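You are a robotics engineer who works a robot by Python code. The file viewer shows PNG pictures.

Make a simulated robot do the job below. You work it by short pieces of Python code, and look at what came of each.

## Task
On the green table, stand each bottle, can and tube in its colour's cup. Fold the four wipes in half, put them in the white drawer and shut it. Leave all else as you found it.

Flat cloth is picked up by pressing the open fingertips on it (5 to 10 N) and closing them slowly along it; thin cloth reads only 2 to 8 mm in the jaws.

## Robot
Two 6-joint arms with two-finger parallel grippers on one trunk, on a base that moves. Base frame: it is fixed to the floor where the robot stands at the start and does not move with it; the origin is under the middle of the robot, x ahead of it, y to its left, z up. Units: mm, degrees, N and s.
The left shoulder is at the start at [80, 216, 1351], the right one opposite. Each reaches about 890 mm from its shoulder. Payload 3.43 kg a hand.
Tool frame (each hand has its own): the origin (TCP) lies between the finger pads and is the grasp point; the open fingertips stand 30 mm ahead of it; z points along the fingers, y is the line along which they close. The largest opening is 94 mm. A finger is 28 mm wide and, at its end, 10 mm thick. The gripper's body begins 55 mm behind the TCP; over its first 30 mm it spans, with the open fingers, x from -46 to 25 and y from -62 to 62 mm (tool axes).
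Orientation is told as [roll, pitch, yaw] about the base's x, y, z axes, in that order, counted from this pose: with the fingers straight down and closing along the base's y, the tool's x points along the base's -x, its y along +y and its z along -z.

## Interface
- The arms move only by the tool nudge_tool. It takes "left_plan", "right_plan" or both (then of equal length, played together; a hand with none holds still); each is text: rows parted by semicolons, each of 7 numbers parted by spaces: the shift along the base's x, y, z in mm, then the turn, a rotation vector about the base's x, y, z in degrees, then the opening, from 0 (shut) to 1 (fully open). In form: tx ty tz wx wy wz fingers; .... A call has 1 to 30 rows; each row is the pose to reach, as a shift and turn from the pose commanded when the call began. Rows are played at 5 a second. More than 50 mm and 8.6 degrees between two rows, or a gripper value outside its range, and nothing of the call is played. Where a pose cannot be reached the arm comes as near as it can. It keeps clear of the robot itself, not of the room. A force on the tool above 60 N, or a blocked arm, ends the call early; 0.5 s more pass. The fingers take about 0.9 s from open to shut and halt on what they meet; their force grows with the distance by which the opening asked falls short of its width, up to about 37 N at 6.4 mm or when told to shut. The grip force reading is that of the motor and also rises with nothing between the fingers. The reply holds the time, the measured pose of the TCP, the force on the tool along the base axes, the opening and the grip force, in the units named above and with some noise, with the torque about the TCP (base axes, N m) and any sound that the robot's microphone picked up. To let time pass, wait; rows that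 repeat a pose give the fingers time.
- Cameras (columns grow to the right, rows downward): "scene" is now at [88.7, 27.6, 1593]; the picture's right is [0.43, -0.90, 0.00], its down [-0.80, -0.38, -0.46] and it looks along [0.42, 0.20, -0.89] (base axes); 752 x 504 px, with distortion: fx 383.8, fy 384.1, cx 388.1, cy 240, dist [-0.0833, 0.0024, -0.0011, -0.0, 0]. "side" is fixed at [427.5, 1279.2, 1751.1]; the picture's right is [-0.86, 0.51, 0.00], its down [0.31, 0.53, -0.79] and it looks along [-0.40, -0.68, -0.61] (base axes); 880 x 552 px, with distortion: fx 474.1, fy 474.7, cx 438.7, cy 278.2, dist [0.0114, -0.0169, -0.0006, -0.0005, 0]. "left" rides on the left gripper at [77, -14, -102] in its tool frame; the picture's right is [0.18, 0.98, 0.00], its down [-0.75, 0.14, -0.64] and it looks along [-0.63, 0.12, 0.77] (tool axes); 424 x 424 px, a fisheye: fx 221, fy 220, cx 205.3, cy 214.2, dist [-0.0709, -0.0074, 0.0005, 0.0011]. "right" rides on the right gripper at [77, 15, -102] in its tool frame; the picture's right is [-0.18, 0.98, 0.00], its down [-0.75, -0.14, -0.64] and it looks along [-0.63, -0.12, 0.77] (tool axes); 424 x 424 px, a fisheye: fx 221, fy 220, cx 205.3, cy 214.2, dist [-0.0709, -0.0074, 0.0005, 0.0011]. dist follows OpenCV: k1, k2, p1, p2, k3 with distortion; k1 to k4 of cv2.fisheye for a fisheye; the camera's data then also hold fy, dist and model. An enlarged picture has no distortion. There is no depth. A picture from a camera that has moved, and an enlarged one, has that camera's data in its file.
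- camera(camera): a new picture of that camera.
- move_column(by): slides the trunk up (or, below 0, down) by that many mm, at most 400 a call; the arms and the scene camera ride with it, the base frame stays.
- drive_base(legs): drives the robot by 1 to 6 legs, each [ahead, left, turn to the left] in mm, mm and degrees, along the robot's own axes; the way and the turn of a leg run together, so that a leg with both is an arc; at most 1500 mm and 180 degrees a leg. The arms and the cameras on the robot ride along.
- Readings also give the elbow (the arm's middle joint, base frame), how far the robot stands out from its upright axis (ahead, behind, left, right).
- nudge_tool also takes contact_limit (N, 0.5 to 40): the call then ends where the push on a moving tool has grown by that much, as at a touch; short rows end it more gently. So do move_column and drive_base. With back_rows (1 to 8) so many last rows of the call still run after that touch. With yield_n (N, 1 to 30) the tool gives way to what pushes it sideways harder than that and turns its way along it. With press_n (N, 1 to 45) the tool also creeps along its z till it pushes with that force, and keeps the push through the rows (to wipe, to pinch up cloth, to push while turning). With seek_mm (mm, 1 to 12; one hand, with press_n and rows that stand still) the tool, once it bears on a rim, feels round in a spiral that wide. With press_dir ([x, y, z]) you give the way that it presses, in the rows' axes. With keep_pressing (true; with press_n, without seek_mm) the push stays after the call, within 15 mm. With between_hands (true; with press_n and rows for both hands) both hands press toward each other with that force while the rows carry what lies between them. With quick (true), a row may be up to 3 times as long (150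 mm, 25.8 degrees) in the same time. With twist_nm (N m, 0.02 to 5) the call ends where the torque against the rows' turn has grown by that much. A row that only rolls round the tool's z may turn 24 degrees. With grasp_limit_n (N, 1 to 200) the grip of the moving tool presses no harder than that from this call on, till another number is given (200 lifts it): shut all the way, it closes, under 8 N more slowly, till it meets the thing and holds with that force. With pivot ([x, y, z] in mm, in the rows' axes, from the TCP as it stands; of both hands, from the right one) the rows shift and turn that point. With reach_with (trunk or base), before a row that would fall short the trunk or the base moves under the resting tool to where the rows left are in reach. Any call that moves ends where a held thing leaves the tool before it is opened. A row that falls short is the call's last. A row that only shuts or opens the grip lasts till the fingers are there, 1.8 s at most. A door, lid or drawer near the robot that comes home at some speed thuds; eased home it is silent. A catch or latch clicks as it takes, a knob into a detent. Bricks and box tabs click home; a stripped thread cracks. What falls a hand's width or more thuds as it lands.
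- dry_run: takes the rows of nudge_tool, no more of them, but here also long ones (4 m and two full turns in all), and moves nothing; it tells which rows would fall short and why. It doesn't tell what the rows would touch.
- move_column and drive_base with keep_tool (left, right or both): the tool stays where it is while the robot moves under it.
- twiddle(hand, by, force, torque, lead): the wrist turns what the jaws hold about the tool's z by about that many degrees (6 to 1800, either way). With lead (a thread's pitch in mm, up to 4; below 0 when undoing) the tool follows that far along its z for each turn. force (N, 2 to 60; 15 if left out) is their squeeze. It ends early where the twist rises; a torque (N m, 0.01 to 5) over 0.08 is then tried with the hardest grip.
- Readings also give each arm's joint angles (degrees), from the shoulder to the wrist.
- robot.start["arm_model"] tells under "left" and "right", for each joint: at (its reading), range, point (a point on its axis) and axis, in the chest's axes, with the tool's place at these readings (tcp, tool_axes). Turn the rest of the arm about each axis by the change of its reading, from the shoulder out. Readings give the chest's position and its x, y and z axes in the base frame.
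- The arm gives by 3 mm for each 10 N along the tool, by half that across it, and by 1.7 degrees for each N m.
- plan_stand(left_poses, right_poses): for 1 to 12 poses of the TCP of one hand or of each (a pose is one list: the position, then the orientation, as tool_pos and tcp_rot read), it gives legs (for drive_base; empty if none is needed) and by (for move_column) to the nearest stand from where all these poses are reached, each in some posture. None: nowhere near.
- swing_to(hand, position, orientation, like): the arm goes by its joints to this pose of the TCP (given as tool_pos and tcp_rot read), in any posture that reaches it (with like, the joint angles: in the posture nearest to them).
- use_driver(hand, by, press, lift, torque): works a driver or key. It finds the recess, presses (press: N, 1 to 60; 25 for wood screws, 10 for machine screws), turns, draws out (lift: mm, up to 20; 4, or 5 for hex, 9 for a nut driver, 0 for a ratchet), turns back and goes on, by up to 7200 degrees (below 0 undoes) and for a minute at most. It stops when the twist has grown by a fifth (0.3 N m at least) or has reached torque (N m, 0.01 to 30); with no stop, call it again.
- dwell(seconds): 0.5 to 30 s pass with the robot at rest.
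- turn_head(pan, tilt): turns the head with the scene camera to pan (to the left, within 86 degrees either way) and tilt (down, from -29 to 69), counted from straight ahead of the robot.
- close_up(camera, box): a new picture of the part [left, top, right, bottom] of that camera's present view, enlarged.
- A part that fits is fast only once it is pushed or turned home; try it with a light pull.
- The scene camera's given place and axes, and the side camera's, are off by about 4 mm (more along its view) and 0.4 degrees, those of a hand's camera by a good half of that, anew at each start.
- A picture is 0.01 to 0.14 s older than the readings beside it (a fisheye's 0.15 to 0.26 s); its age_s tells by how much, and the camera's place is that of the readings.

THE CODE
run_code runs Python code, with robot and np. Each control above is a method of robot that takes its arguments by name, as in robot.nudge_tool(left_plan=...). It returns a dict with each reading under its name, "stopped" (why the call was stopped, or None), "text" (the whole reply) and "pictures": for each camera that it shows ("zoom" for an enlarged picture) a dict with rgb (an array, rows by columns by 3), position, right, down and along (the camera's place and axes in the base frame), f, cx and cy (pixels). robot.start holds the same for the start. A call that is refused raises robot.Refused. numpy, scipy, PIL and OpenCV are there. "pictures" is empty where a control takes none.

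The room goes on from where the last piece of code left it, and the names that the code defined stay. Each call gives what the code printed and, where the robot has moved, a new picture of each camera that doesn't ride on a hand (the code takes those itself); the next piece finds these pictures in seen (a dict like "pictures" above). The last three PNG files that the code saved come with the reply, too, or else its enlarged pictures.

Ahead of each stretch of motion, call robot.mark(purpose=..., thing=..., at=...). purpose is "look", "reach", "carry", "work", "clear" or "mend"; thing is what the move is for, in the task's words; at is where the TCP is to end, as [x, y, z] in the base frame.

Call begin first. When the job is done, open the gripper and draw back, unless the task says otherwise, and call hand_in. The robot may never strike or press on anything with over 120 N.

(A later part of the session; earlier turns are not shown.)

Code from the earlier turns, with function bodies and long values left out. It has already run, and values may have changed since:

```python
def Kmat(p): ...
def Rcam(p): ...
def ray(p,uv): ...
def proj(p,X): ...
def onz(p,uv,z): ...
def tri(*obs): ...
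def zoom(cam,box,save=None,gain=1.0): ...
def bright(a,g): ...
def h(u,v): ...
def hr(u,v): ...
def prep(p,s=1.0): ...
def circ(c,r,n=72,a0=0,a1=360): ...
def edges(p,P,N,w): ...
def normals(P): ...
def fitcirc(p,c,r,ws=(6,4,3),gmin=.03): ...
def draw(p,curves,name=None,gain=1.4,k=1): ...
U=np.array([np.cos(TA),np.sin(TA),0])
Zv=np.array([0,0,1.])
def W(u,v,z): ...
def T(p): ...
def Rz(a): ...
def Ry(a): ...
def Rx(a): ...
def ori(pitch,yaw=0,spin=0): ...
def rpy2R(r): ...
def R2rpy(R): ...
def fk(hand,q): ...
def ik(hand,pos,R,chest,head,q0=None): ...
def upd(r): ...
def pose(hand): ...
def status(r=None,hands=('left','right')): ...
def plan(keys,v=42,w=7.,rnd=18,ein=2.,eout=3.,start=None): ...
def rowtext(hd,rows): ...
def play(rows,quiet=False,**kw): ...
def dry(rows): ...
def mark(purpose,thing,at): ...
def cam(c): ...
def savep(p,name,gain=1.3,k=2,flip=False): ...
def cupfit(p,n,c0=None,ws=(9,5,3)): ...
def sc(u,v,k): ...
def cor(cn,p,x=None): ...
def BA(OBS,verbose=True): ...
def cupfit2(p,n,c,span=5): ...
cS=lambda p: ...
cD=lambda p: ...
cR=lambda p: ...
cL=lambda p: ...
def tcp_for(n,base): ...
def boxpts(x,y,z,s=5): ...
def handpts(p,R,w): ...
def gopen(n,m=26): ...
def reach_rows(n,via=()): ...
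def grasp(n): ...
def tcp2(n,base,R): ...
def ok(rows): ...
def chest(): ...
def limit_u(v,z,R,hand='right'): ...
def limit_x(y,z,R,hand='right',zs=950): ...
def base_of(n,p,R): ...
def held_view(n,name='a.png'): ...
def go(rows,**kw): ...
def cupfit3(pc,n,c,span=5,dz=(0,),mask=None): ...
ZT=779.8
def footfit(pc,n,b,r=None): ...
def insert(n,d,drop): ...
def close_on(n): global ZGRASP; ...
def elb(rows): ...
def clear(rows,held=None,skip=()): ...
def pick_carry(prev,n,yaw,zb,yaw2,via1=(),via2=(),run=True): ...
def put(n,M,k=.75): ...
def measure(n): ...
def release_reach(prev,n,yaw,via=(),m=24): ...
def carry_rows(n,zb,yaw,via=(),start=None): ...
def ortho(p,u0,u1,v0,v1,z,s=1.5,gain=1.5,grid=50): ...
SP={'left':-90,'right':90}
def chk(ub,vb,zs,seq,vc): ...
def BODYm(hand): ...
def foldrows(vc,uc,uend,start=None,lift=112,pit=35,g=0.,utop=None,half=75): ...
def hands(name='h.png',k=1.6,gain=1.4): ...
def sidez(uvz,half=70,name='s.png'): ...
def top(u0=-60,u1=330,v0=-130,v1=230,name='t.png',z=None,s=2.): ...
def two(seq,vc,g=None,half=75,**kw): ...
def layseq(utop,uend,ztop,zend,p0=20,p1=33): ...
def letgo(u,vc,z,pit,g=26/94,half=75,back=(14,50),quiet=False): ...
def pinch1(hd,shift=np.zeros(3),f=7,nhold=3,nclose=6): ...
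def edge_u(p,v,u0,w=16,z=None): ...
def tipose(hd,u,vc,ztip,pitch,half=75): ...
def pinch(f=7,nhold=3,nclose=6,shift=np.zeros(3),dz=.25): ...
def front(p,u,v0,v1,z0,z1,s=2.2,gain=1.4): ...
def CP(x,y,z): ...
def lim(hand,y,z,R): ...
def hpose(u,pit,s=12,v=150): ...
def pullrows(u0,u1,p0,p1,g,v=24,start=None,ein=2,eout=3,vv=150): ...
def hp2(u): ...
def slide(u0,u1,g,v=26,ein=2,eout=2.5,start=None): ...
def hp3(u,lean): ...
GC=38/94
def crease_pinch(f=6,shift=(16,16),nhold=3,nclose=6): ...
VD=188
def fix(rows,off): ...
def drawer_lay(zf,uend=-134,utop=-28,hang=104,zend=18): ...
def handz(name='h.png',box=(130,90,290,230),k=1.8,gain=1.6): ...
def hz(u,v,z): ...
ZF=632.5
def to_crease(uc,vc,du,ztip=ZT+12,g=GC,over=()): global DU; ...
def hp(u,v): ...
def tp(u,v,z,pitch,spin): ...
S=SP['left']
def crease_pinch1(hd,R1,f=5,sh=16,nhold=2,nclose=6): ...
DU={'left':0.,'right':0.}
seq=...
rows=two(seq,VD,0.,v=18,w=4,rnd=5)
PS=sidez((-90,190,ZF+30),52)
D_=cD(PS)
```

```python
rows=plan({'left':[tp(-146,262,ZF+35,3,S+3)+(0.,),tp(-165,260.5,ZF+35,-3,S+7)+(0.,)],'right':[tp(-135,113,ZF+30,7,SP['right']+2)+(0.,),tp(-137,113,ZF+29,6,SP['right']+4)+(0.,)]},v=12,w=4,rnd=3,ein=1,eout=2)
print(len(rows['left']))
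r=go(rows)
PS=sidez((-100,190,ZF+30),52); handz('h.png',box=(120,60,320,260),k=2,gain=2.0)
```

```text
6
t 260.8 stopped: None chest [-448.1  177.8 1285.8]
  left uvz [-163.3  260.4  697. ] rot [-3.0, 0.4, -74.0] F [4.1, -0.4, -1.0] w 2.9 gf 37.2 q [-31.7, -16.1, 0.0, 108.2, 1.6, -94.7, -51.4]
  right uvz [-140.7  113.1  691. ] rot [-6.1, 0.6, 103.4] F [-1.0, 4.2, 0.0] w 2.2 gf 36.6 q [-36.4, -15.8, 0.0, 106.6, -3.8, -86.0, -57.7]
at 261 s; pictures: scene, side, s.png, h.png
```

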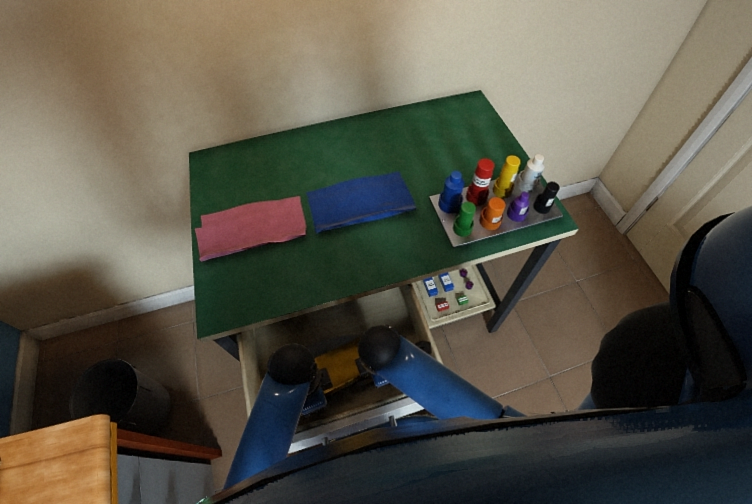

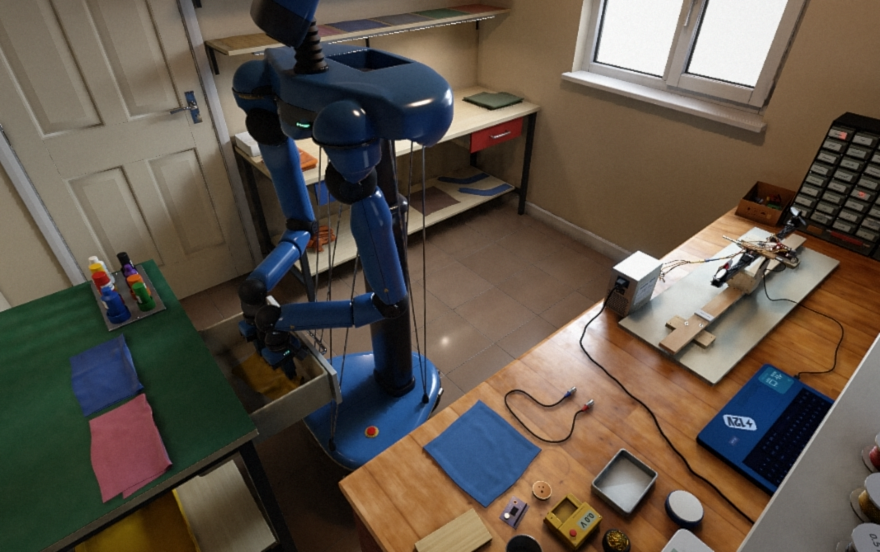

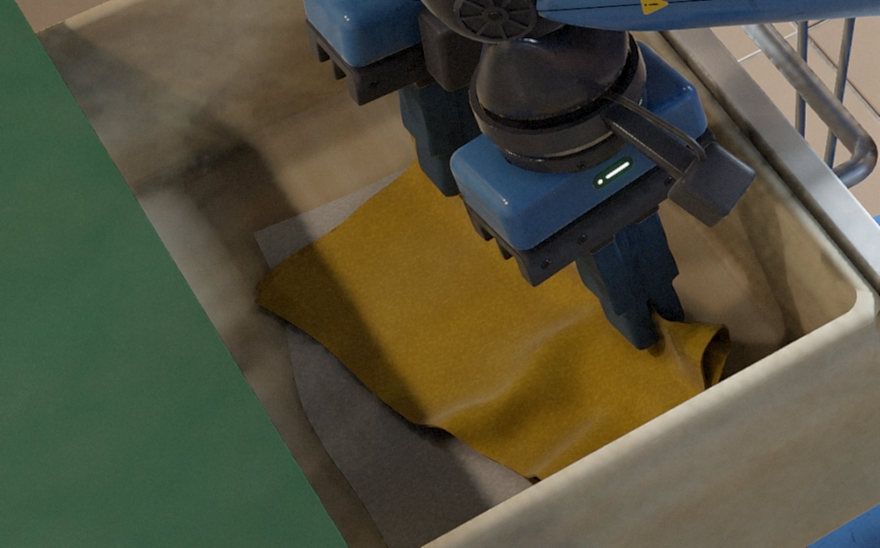

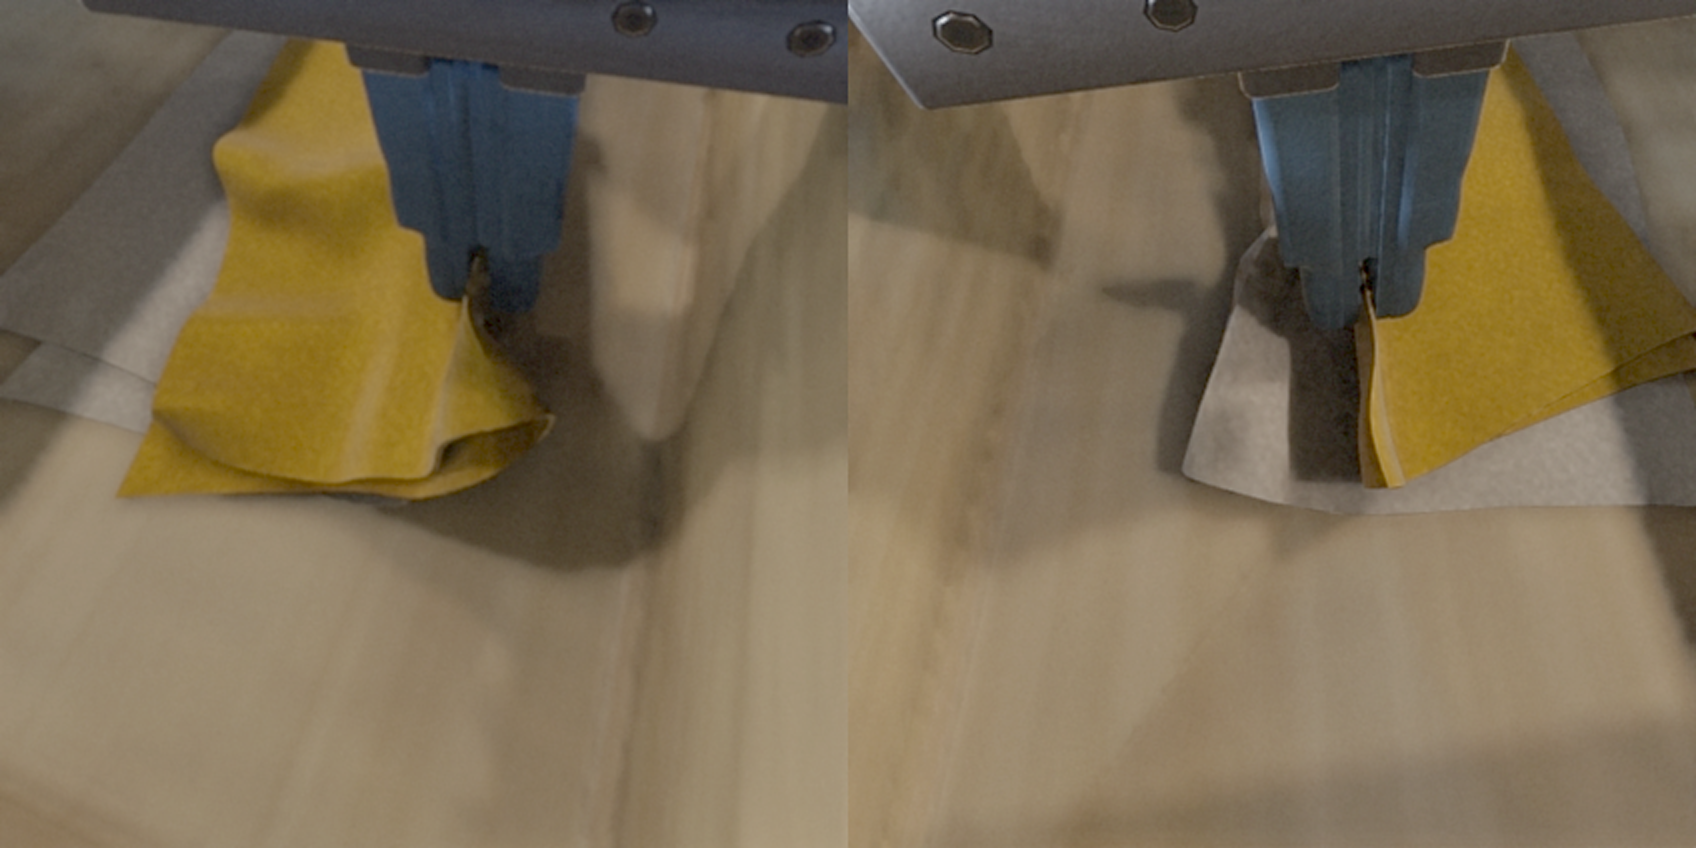

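```python
p_=top(130,350,-120,200,name='t.png',s=2.8)
p_=top(130,350,160,480,name='t2.png',s=2.8)
PS=sidez((240,190,ZT),75)
print(GC*94)
```

```text
38.0
at 261 s; pictures: t.png, t2.png, s.png
```

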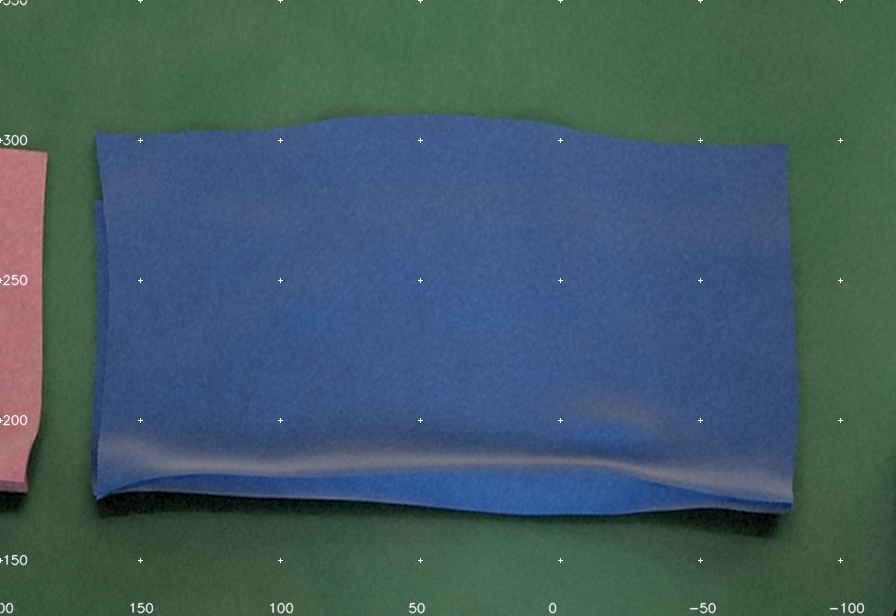

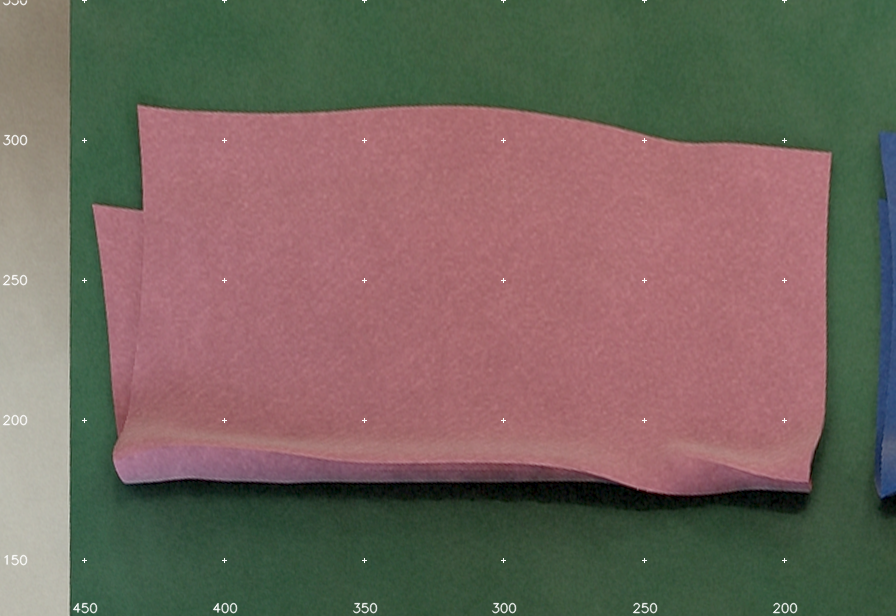

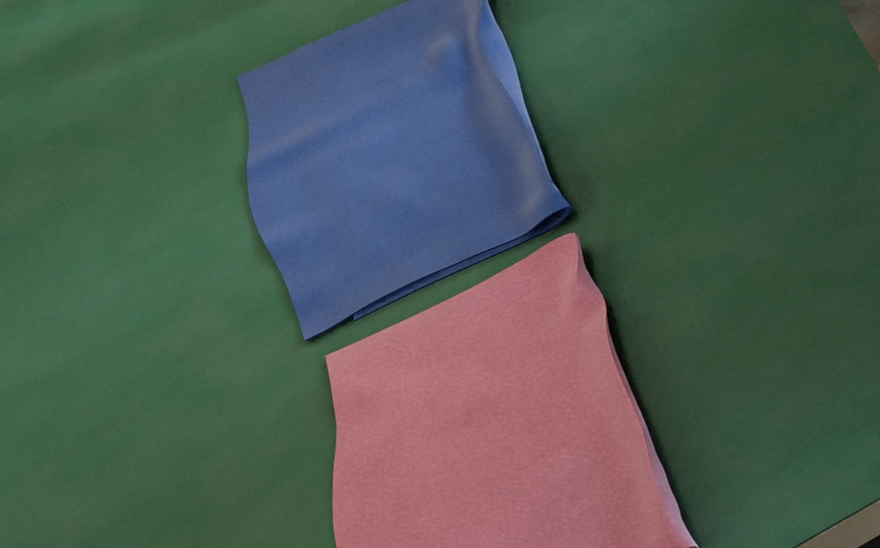

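```python
def leave_to(uc,vc,du,half,over,ztip=ZT+12,g=GC,dv=0):
    global DU
    op={hd:[(pose(hd)[0],pose(hd)[1],14/94),(pose(hd)[0]+Zv*1,pose(hd)[1],28/94),(pose(hd)[0]+Zv*4,pose(hd)[1],g)] for hd in('left','right')}
    DU={'left':0.,'right':0.}
    k1={}
    for hd in op:
        p,R=pose(hd); k1[hd]=[(p+Zv*42+U*3,R,g),tipose(hd,-88,VD+(vc-VD)*.15,ZT-8,12,half)+(g,)]
    DU={'left':du,'right':-du}
    for hd in k1: k1[hd]+=[tipose(hd,-15,VD+(vc-VD)*.55,ZT+44,13,half)+(g,)]+[tipose(hd,*o,half)+(g,) for o in over]+[tipose(hd,uc-6,vc,ztip+24,6,half)+(g,),tipose(hd,uc,vc,ztip,3,half)+(g,)]
    rows=plan(k1,v=38,rnd=13,eout=3.5,ein=1.5,start={hd:op[hd][-1] for hd in op})
    rows={hd:op[hd]+rows[hd] for hd in op}
    print(len(rows['left']),[tuple(int(x) for x in T(a+30*b[:,2])) for a,b,c in rows['right']],clear(rows['right']))
    return rows
rows=leave_to(181,46,2.5,80,[(90,56,ZT+42,10)])
print(ok(rows))
```

```text
18 [(-137, 112, 661), (-137, 112, 662), (-137, 112, 665), (-136, 112, 678), (-128, 109, 710), (-110, 99, 738), (-91, 88, 766), (-68, 70, 786), (-43, 50, 804), (-18, 31, 820), (13, 14, 823), (45, -2, 822), (78, -18, 821), (113, -27, 819), (148, -31, 817), (170, -33, 809), (176, -33, 797), (178, -33, 791)] (11.6, 'blue', 51)
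(True, 'every row is in reach')
at 261 s; pictures: scene, side
```

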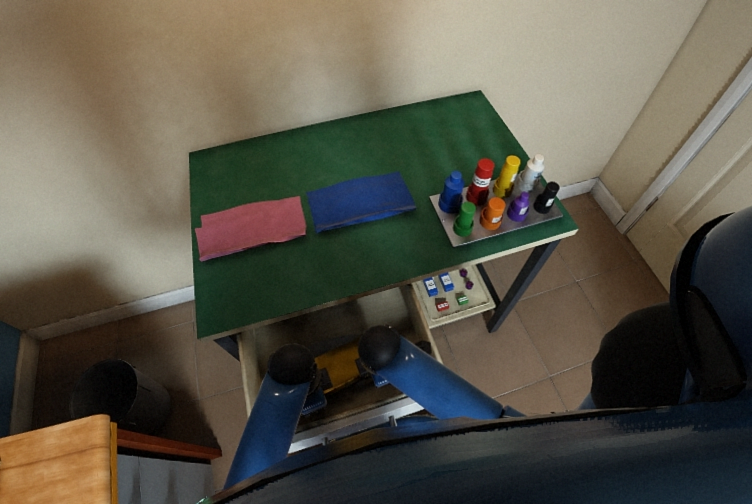

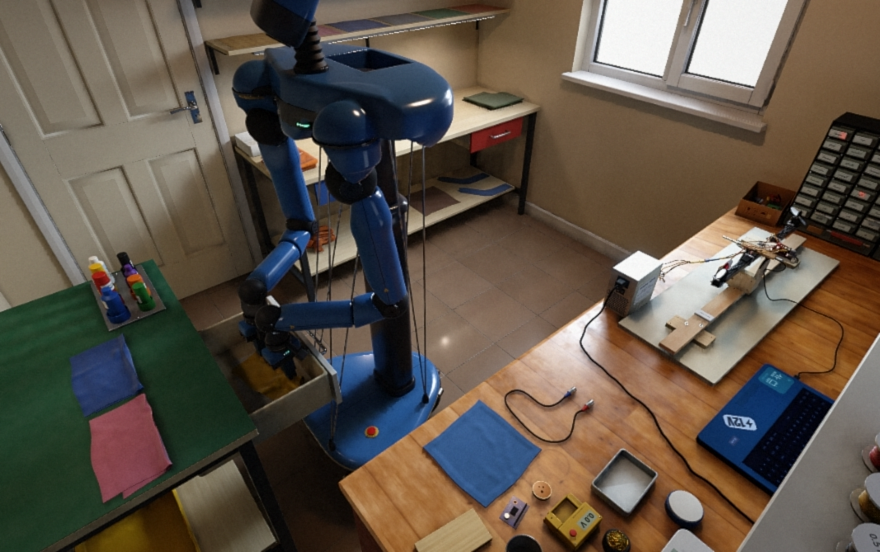

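```python
for vr in(-34,-30,-27):
    DU={'left':0.,'right':0.}
    print(vr,clear([tipose('right',u,vr+80,ZT+2,3,80)+(.4,) for u in(176,186,196)]))
rows=leave_to(181,48,2.5,78,[(90,62,ZT+42,10)])
mark('clear','yellow wipe',W(-140,VD,ZF+100))
n0=5
mark('reach','blue wipe',W(181,48,ZT+42))
r=go(rows)
p_=top(-230,0,20,370,z=ZF+10,s=2.4); handz('h.png',box=(120,60,320,260),k=2,gain=1.6); PS=sidez((-100,190,ZF+30),52)
```

```text
-34 (0.7, 'blue', 6)
-30 (3.9, 'blue', 5)
-27 (6.9, 'blue', 5)
18 [(-137, 112, 661), (-137, 112, 662), (-137, 112, 665), (-136, 112, 678), (-128, 109, 710), (-110, 100, 738), (-91, 90, 765), (-68, 73, 786), (-44, 54, 804), (-18, 35, 820), (12, 18, 823), (46, 3, 822), (79, -11, 821), (114, -20, 819), (149, -26, 817), (170, -29, 809), (176, -29, 797), (178, -30, 791)] (12.3, 'blue', 51)
t 265.3 stopped: None chest [-448.   177.7 1285.8]
  left uvz [182.  126.6 821.8] rot [2.8, 0.2, -80.5] F [0.2, 0.3, 0.5] w 37.4 gf 0.0 q [-26.4, 45.5, 0.0, 45.5, -1.4, -88.6, -63.4]
  right uvz [177.8 -30.2 822. ] rot [-2.7, 0.0, 99.3] F [1.4, 1.9, 0.0] w 37.9 gf 0.2 q [-0.8, 31.0, 0.0, 71.6, -0.1, -99.9, -89.2]
at 265 s; pictures: scene, side, t.png, h.png, s.png
```

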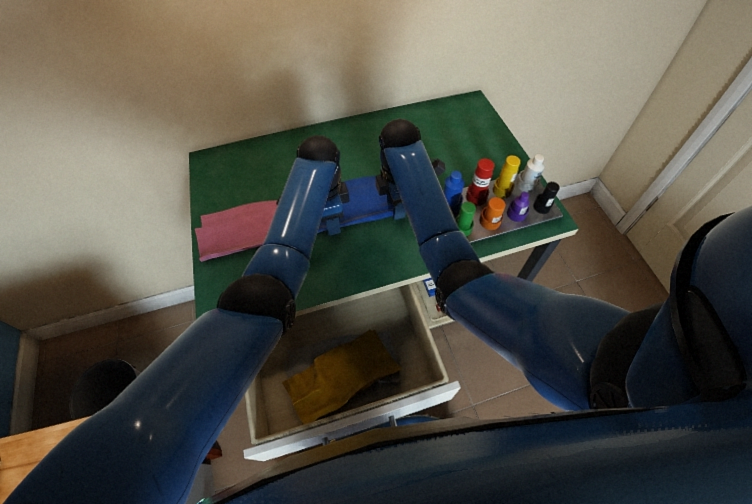

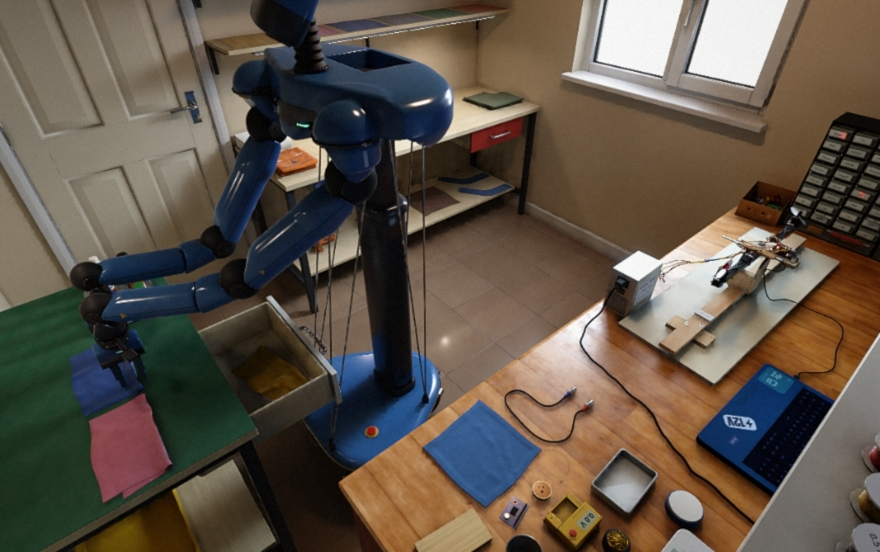

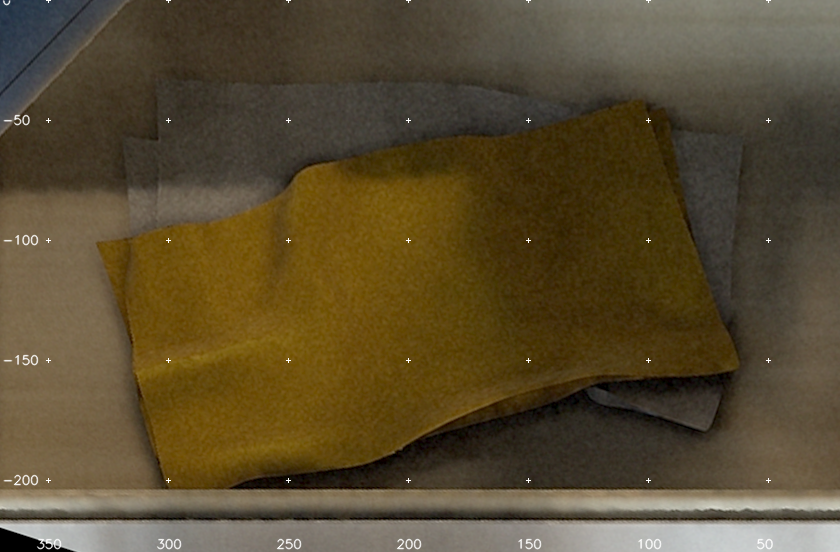

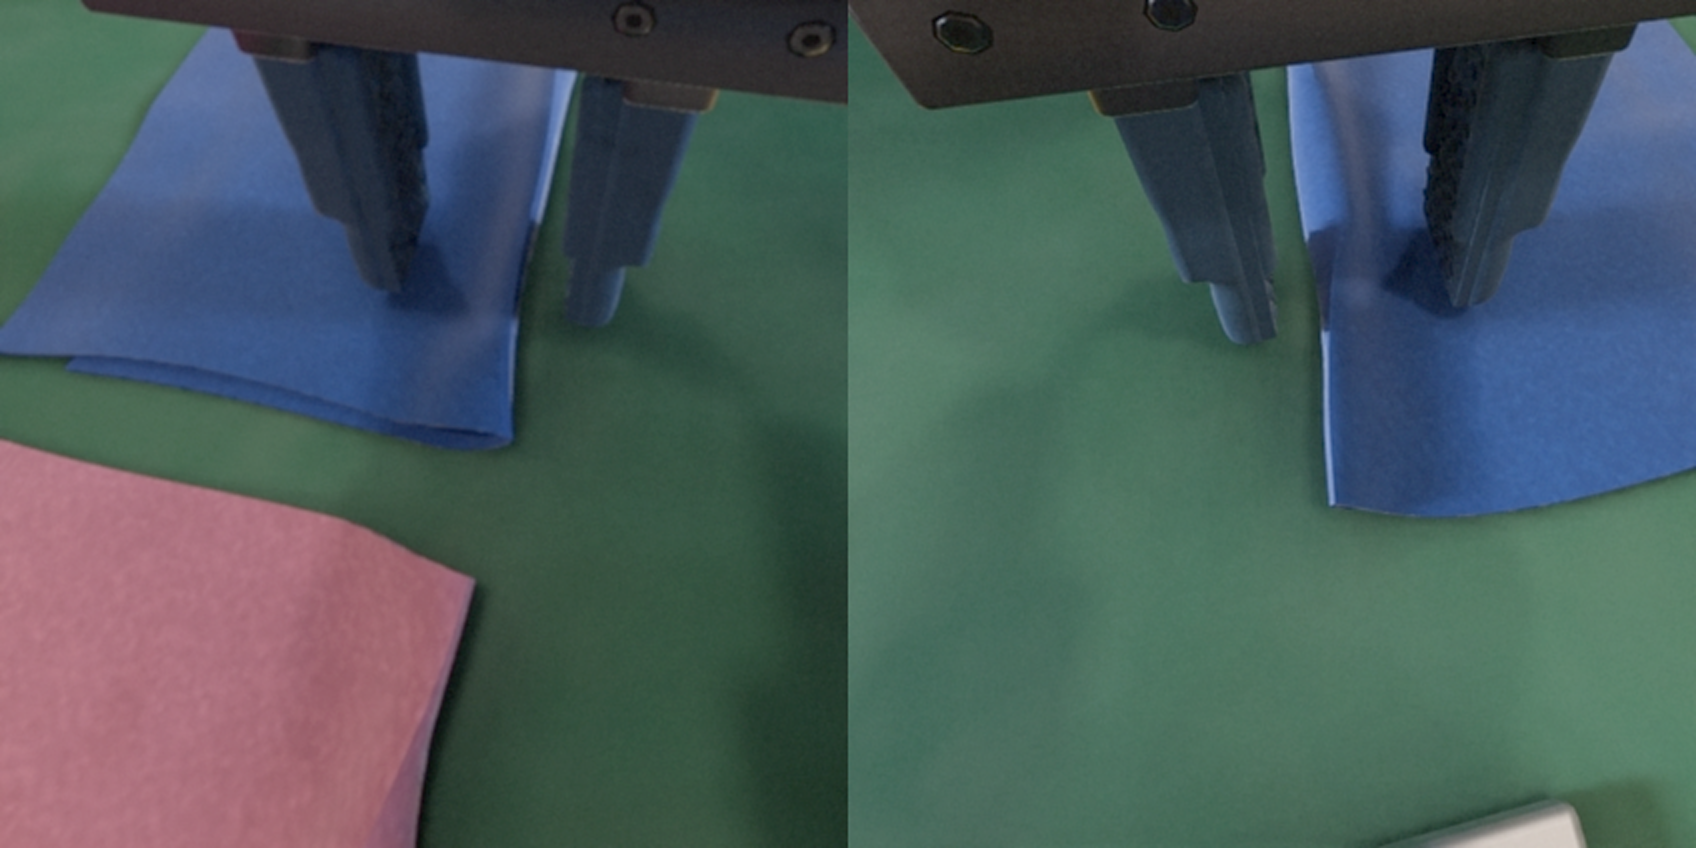

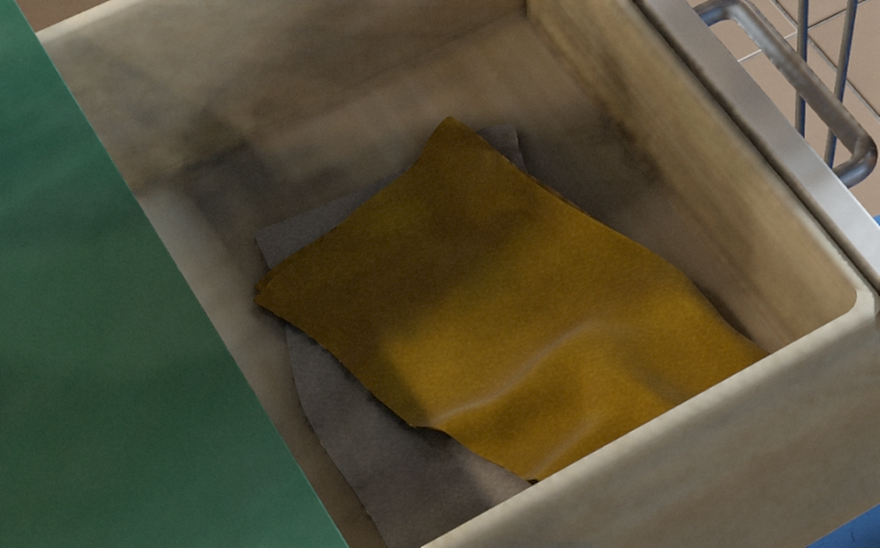

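```python
pz=zoom('scene',(400,135,490,215),'z.png',1.5)
print(hz(515,330,ZT+5),hz(1322,330,ZT+5),hz(0,353,ZT+3),hz(68,372,ZT+2))
```

```text
[178.5 140.8 784.8] [171.  -42.8 784.8] [301.1 166.4 782.8] [282.  167.5 781.8]
at 265 s; pictures: z.png
```

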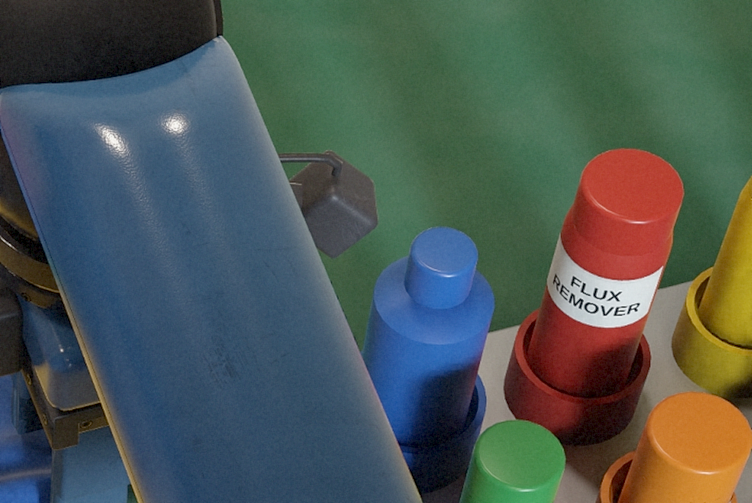

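```python
r=crease_pinch(f=6,shift=(7,7),nhold=3)
handz('h.png',box=(120,60,320,260),k=2,gain=1.6); PS=sidez((220,110,ZT+10),42)
```

```text
t 269.0 stopped: None chest [-450.   178.9 1285.7]
  left uvz [189.4 125.9 819.4] rot [3.1, -0.1, -80.6] F [2.0, 0.5, 5.9] w 2.4 gf 36.9 q [-26.1, 47.9, 0.0, 40.2, -1.3, -85.4, -63.7]
  right uvz [183.  -27.6 815.8] rot [-2.7, -0.2, 99.5] F [-2.1, 6.3, 7.2] w 2.4 gf 36.4 q [-0.9, 32.1, 0.0, 68.3, 0.2, -97.8, -89.3]
at 269 s; pictures: scene, side, h.png, s.png
```

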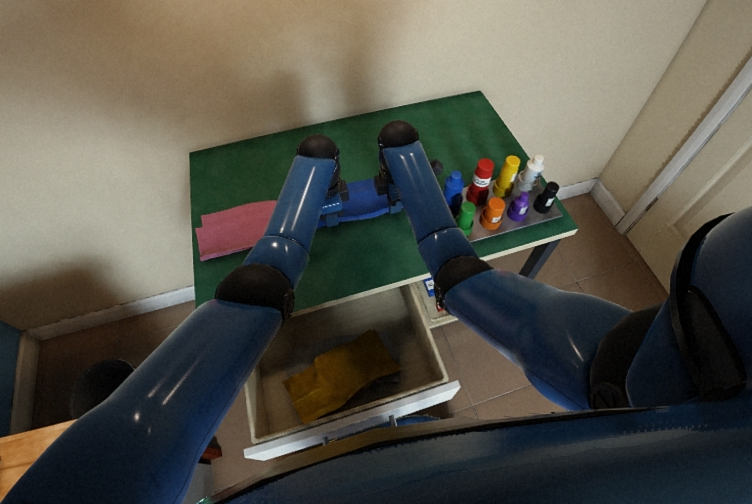

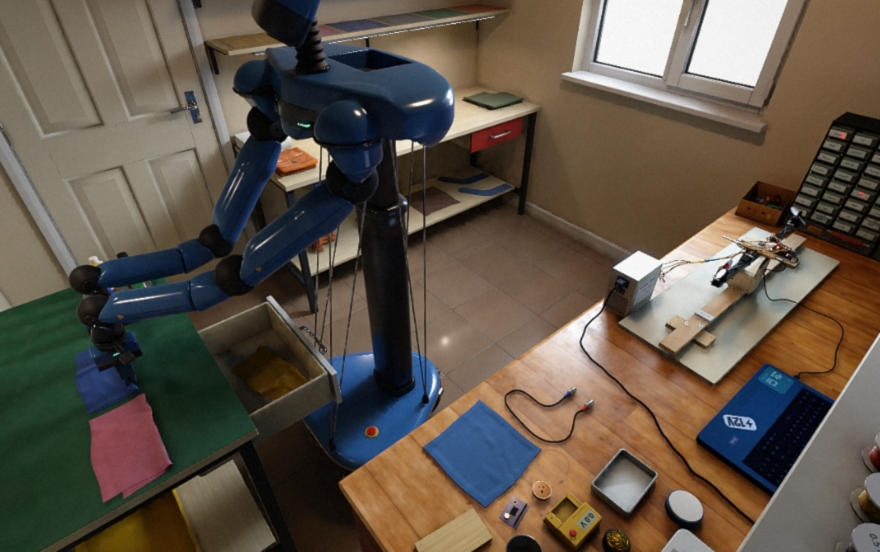

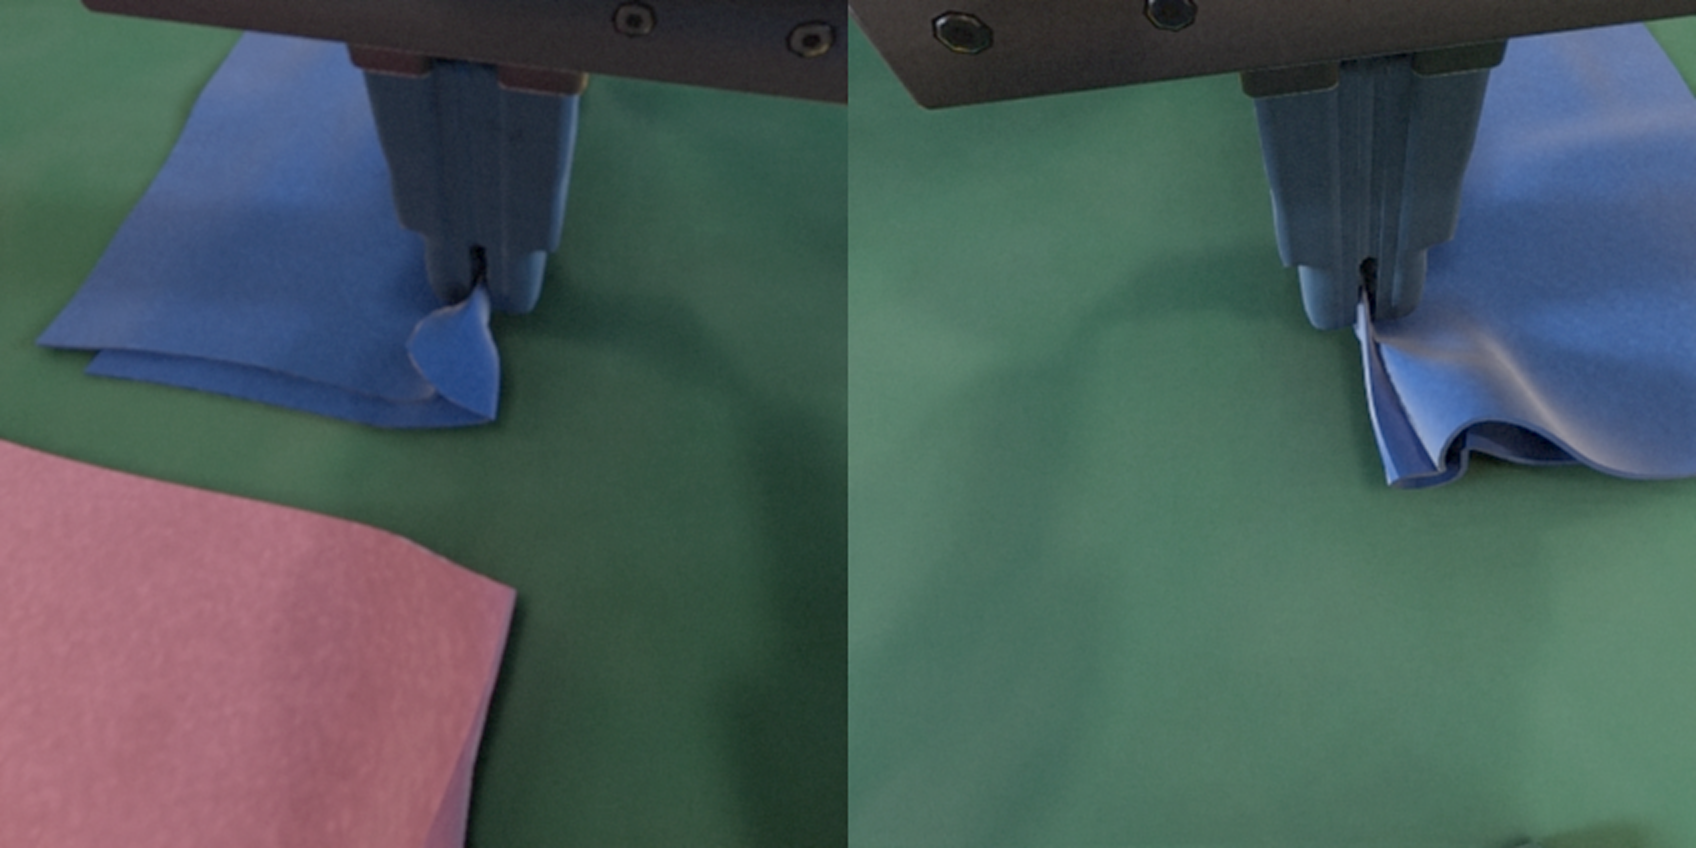

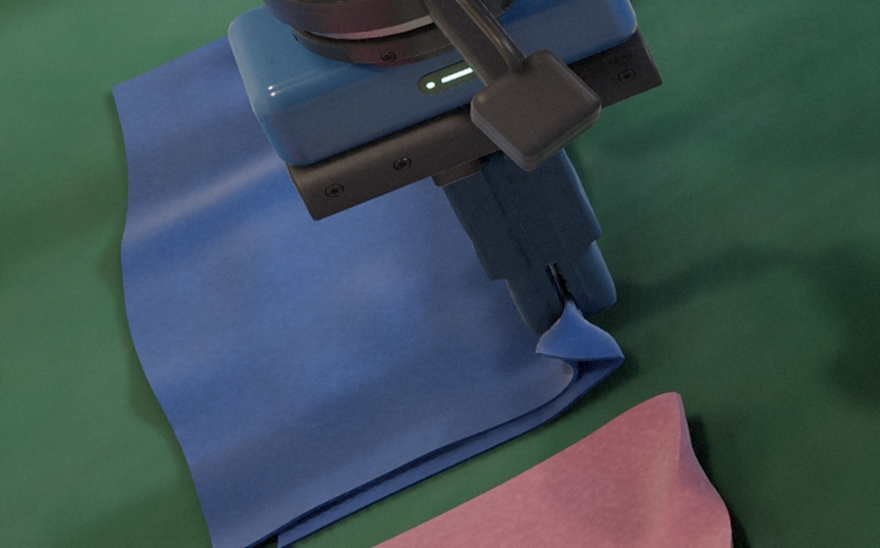

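```python
mark('carry','blue wipe',W(-150,193,ZF+68))
DU={'left':2.,'right':-2.}
a=[(188,ZT+55,12,0,49),(180,ZT+116,24,0,52)]
keys={hd:[tipose(hd,s[0],s[4],s[1],s[2],77.5)+(0.,) for s in a] for hd in('left','right')}
DU={'left':0.,'right':0.}
b=[(120,ZT+134,28,0,70),(0,ZT+130,29,0,160),(-46,ZT+88,23,0,191),(-48,ZF+180,19,0,193)]
for hd in keys: keys[hd]+=[tipose(hd,s[0],s[4],s[1],s[2],77.5)+(0.,) for s in b]
rows=plan(keys,v=32,w=5,rnd=13,ein=2.5,eout=3.5)
rows=fix(rows,Zv*2-U*2)
print(len(rows['left']),clear(rows['right'][2:]),[tuple(int(x) for x in T(a+30*b[:,2])) for a,b,c in rows['right']])
r=go(rows)
PS=sidez((-46,215,ZF+130),50); hands('h.png',k=2,gain=1.7)
```

```text
18 (49.1, 'blue', 0) [(183, -27, 792), (183, -27, 808), (183, -28, 834), (181, -27, 859), (177, -25, 884), (162, -21, 901), (136, -13, 910), (110, -1, 915), (84, 17, 914), (59, 36, 913), (34, 55, 913), (9, 73, 911), (-13, 90, 900), (-35, 104, 880), (-47, 113, 856), (-49, 114, 833), (-49, 115, 819), (-50, 115, 814)]
t 273.1 stopped: None chest [-448.   177.6 1285.8]
  left uvz [-59.9 270.7 838.2] rot [18.6, 0.3, -80.4] F [-0.6, -1.1, 0.4] w 2.2 gf 36.7 q [-27.1, -10.2, 0.0, 126.9, -8.8, -100.1, -65.5]
  right uvz [-58.5 113.1 838.8] rot [-19.5, 0.1, 98.9] F [0.0, 1.6, -0.3] w 2.4 gf 37.0 q [-32.2, -8.2, 0.0, 125.0, -10.6, -100.1, -60.9]
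at 273 s; pictures: scene, side, s.png, h.png
```

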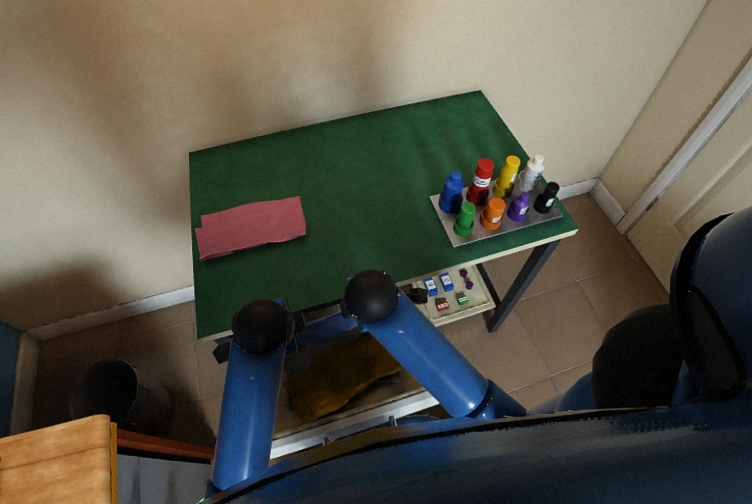

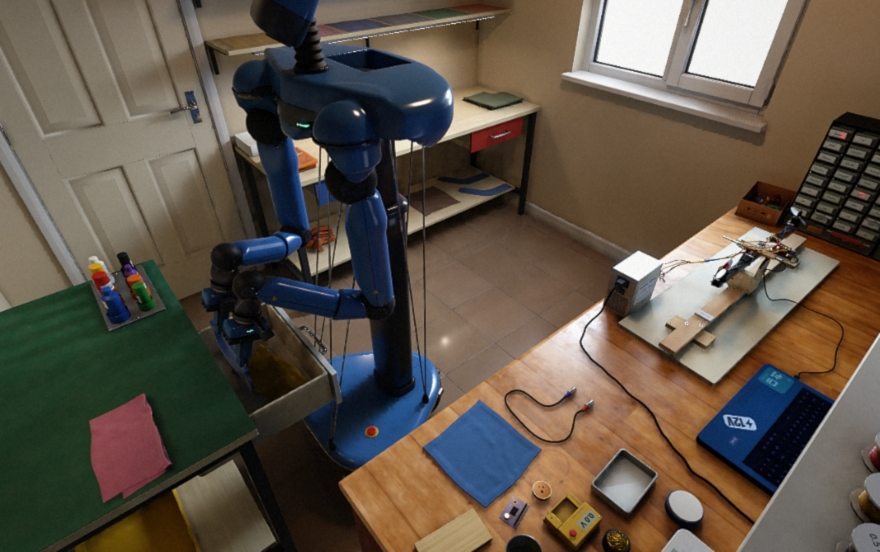

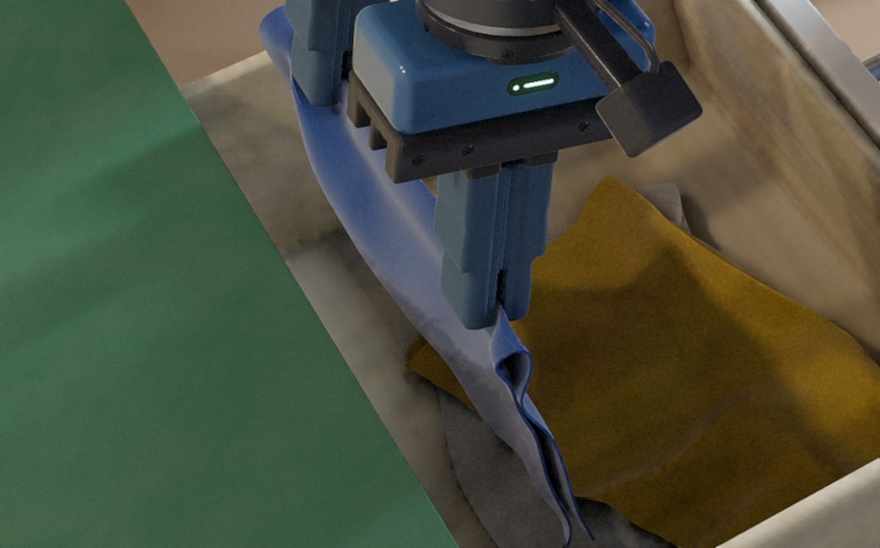

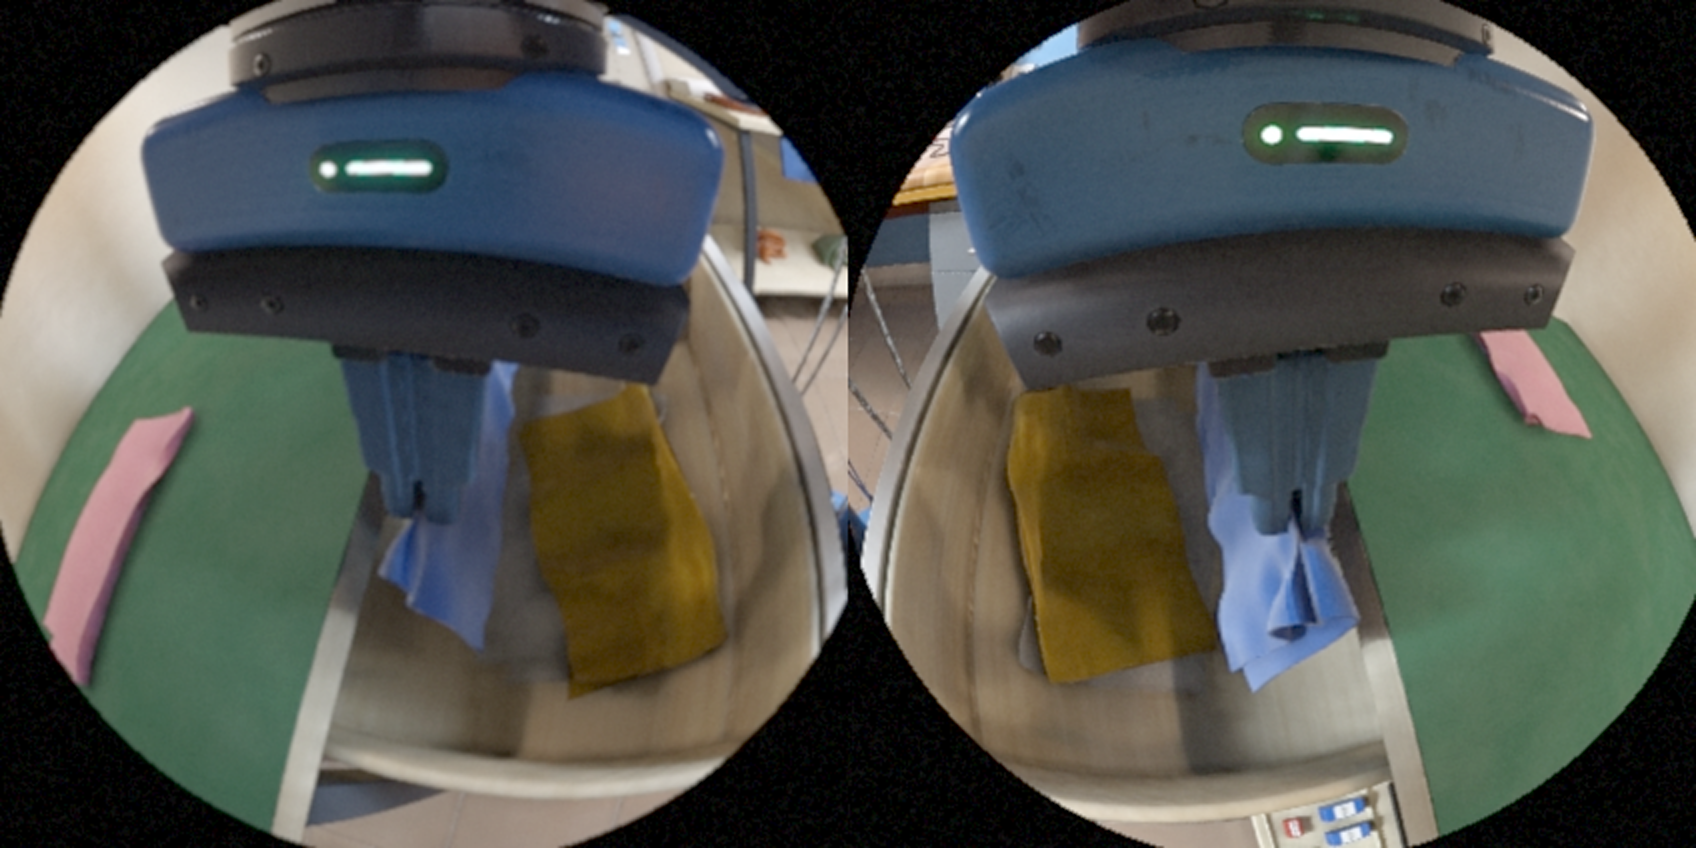

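```python
DU={'left':0.,'right':0.}
seq=[(-36,ZF+148,18),(-31,ZF+127,18),(-58,ZF+115,16),(-88,ZF+100,13),(-116,ZF+79,9),(-138,ZF+56,5),(-148,ZF+37,3)]
rows=two(seq,192,0.,half=78.5,v=18,w=4,rnd=5)
print(len(rows['left']))
r=go(rows)
PS=sidez((-100,190,ZF+30),52); handz('h.png',box=(110,50,330,270),k=2,gain=2.2)
```

```text
14
t 276.5 stopped: None chest [-448.   177.9 1285.8]
  left uvz [-150.2  270.9  699.2] rot [3.1, -0.2, -80.8] F [2.6, -0.3, 0.4] w 2.2 gf 36.9 q [-30.5, -18.3, 0.0, 110.2, -1.4, -89.2, -59.5]
  right uvz [-149.8  112.8  699.4] rot [-3.0, 0.0, 99.0] F [1.1, 0.9, 0.6] w 2.4 gf 37.8 q [-35.9, -15.7, 0.0, 108.3, -1.7, -90.2, -53.9]
at 277 s; pictures: scene, side, s.png, h.png
```

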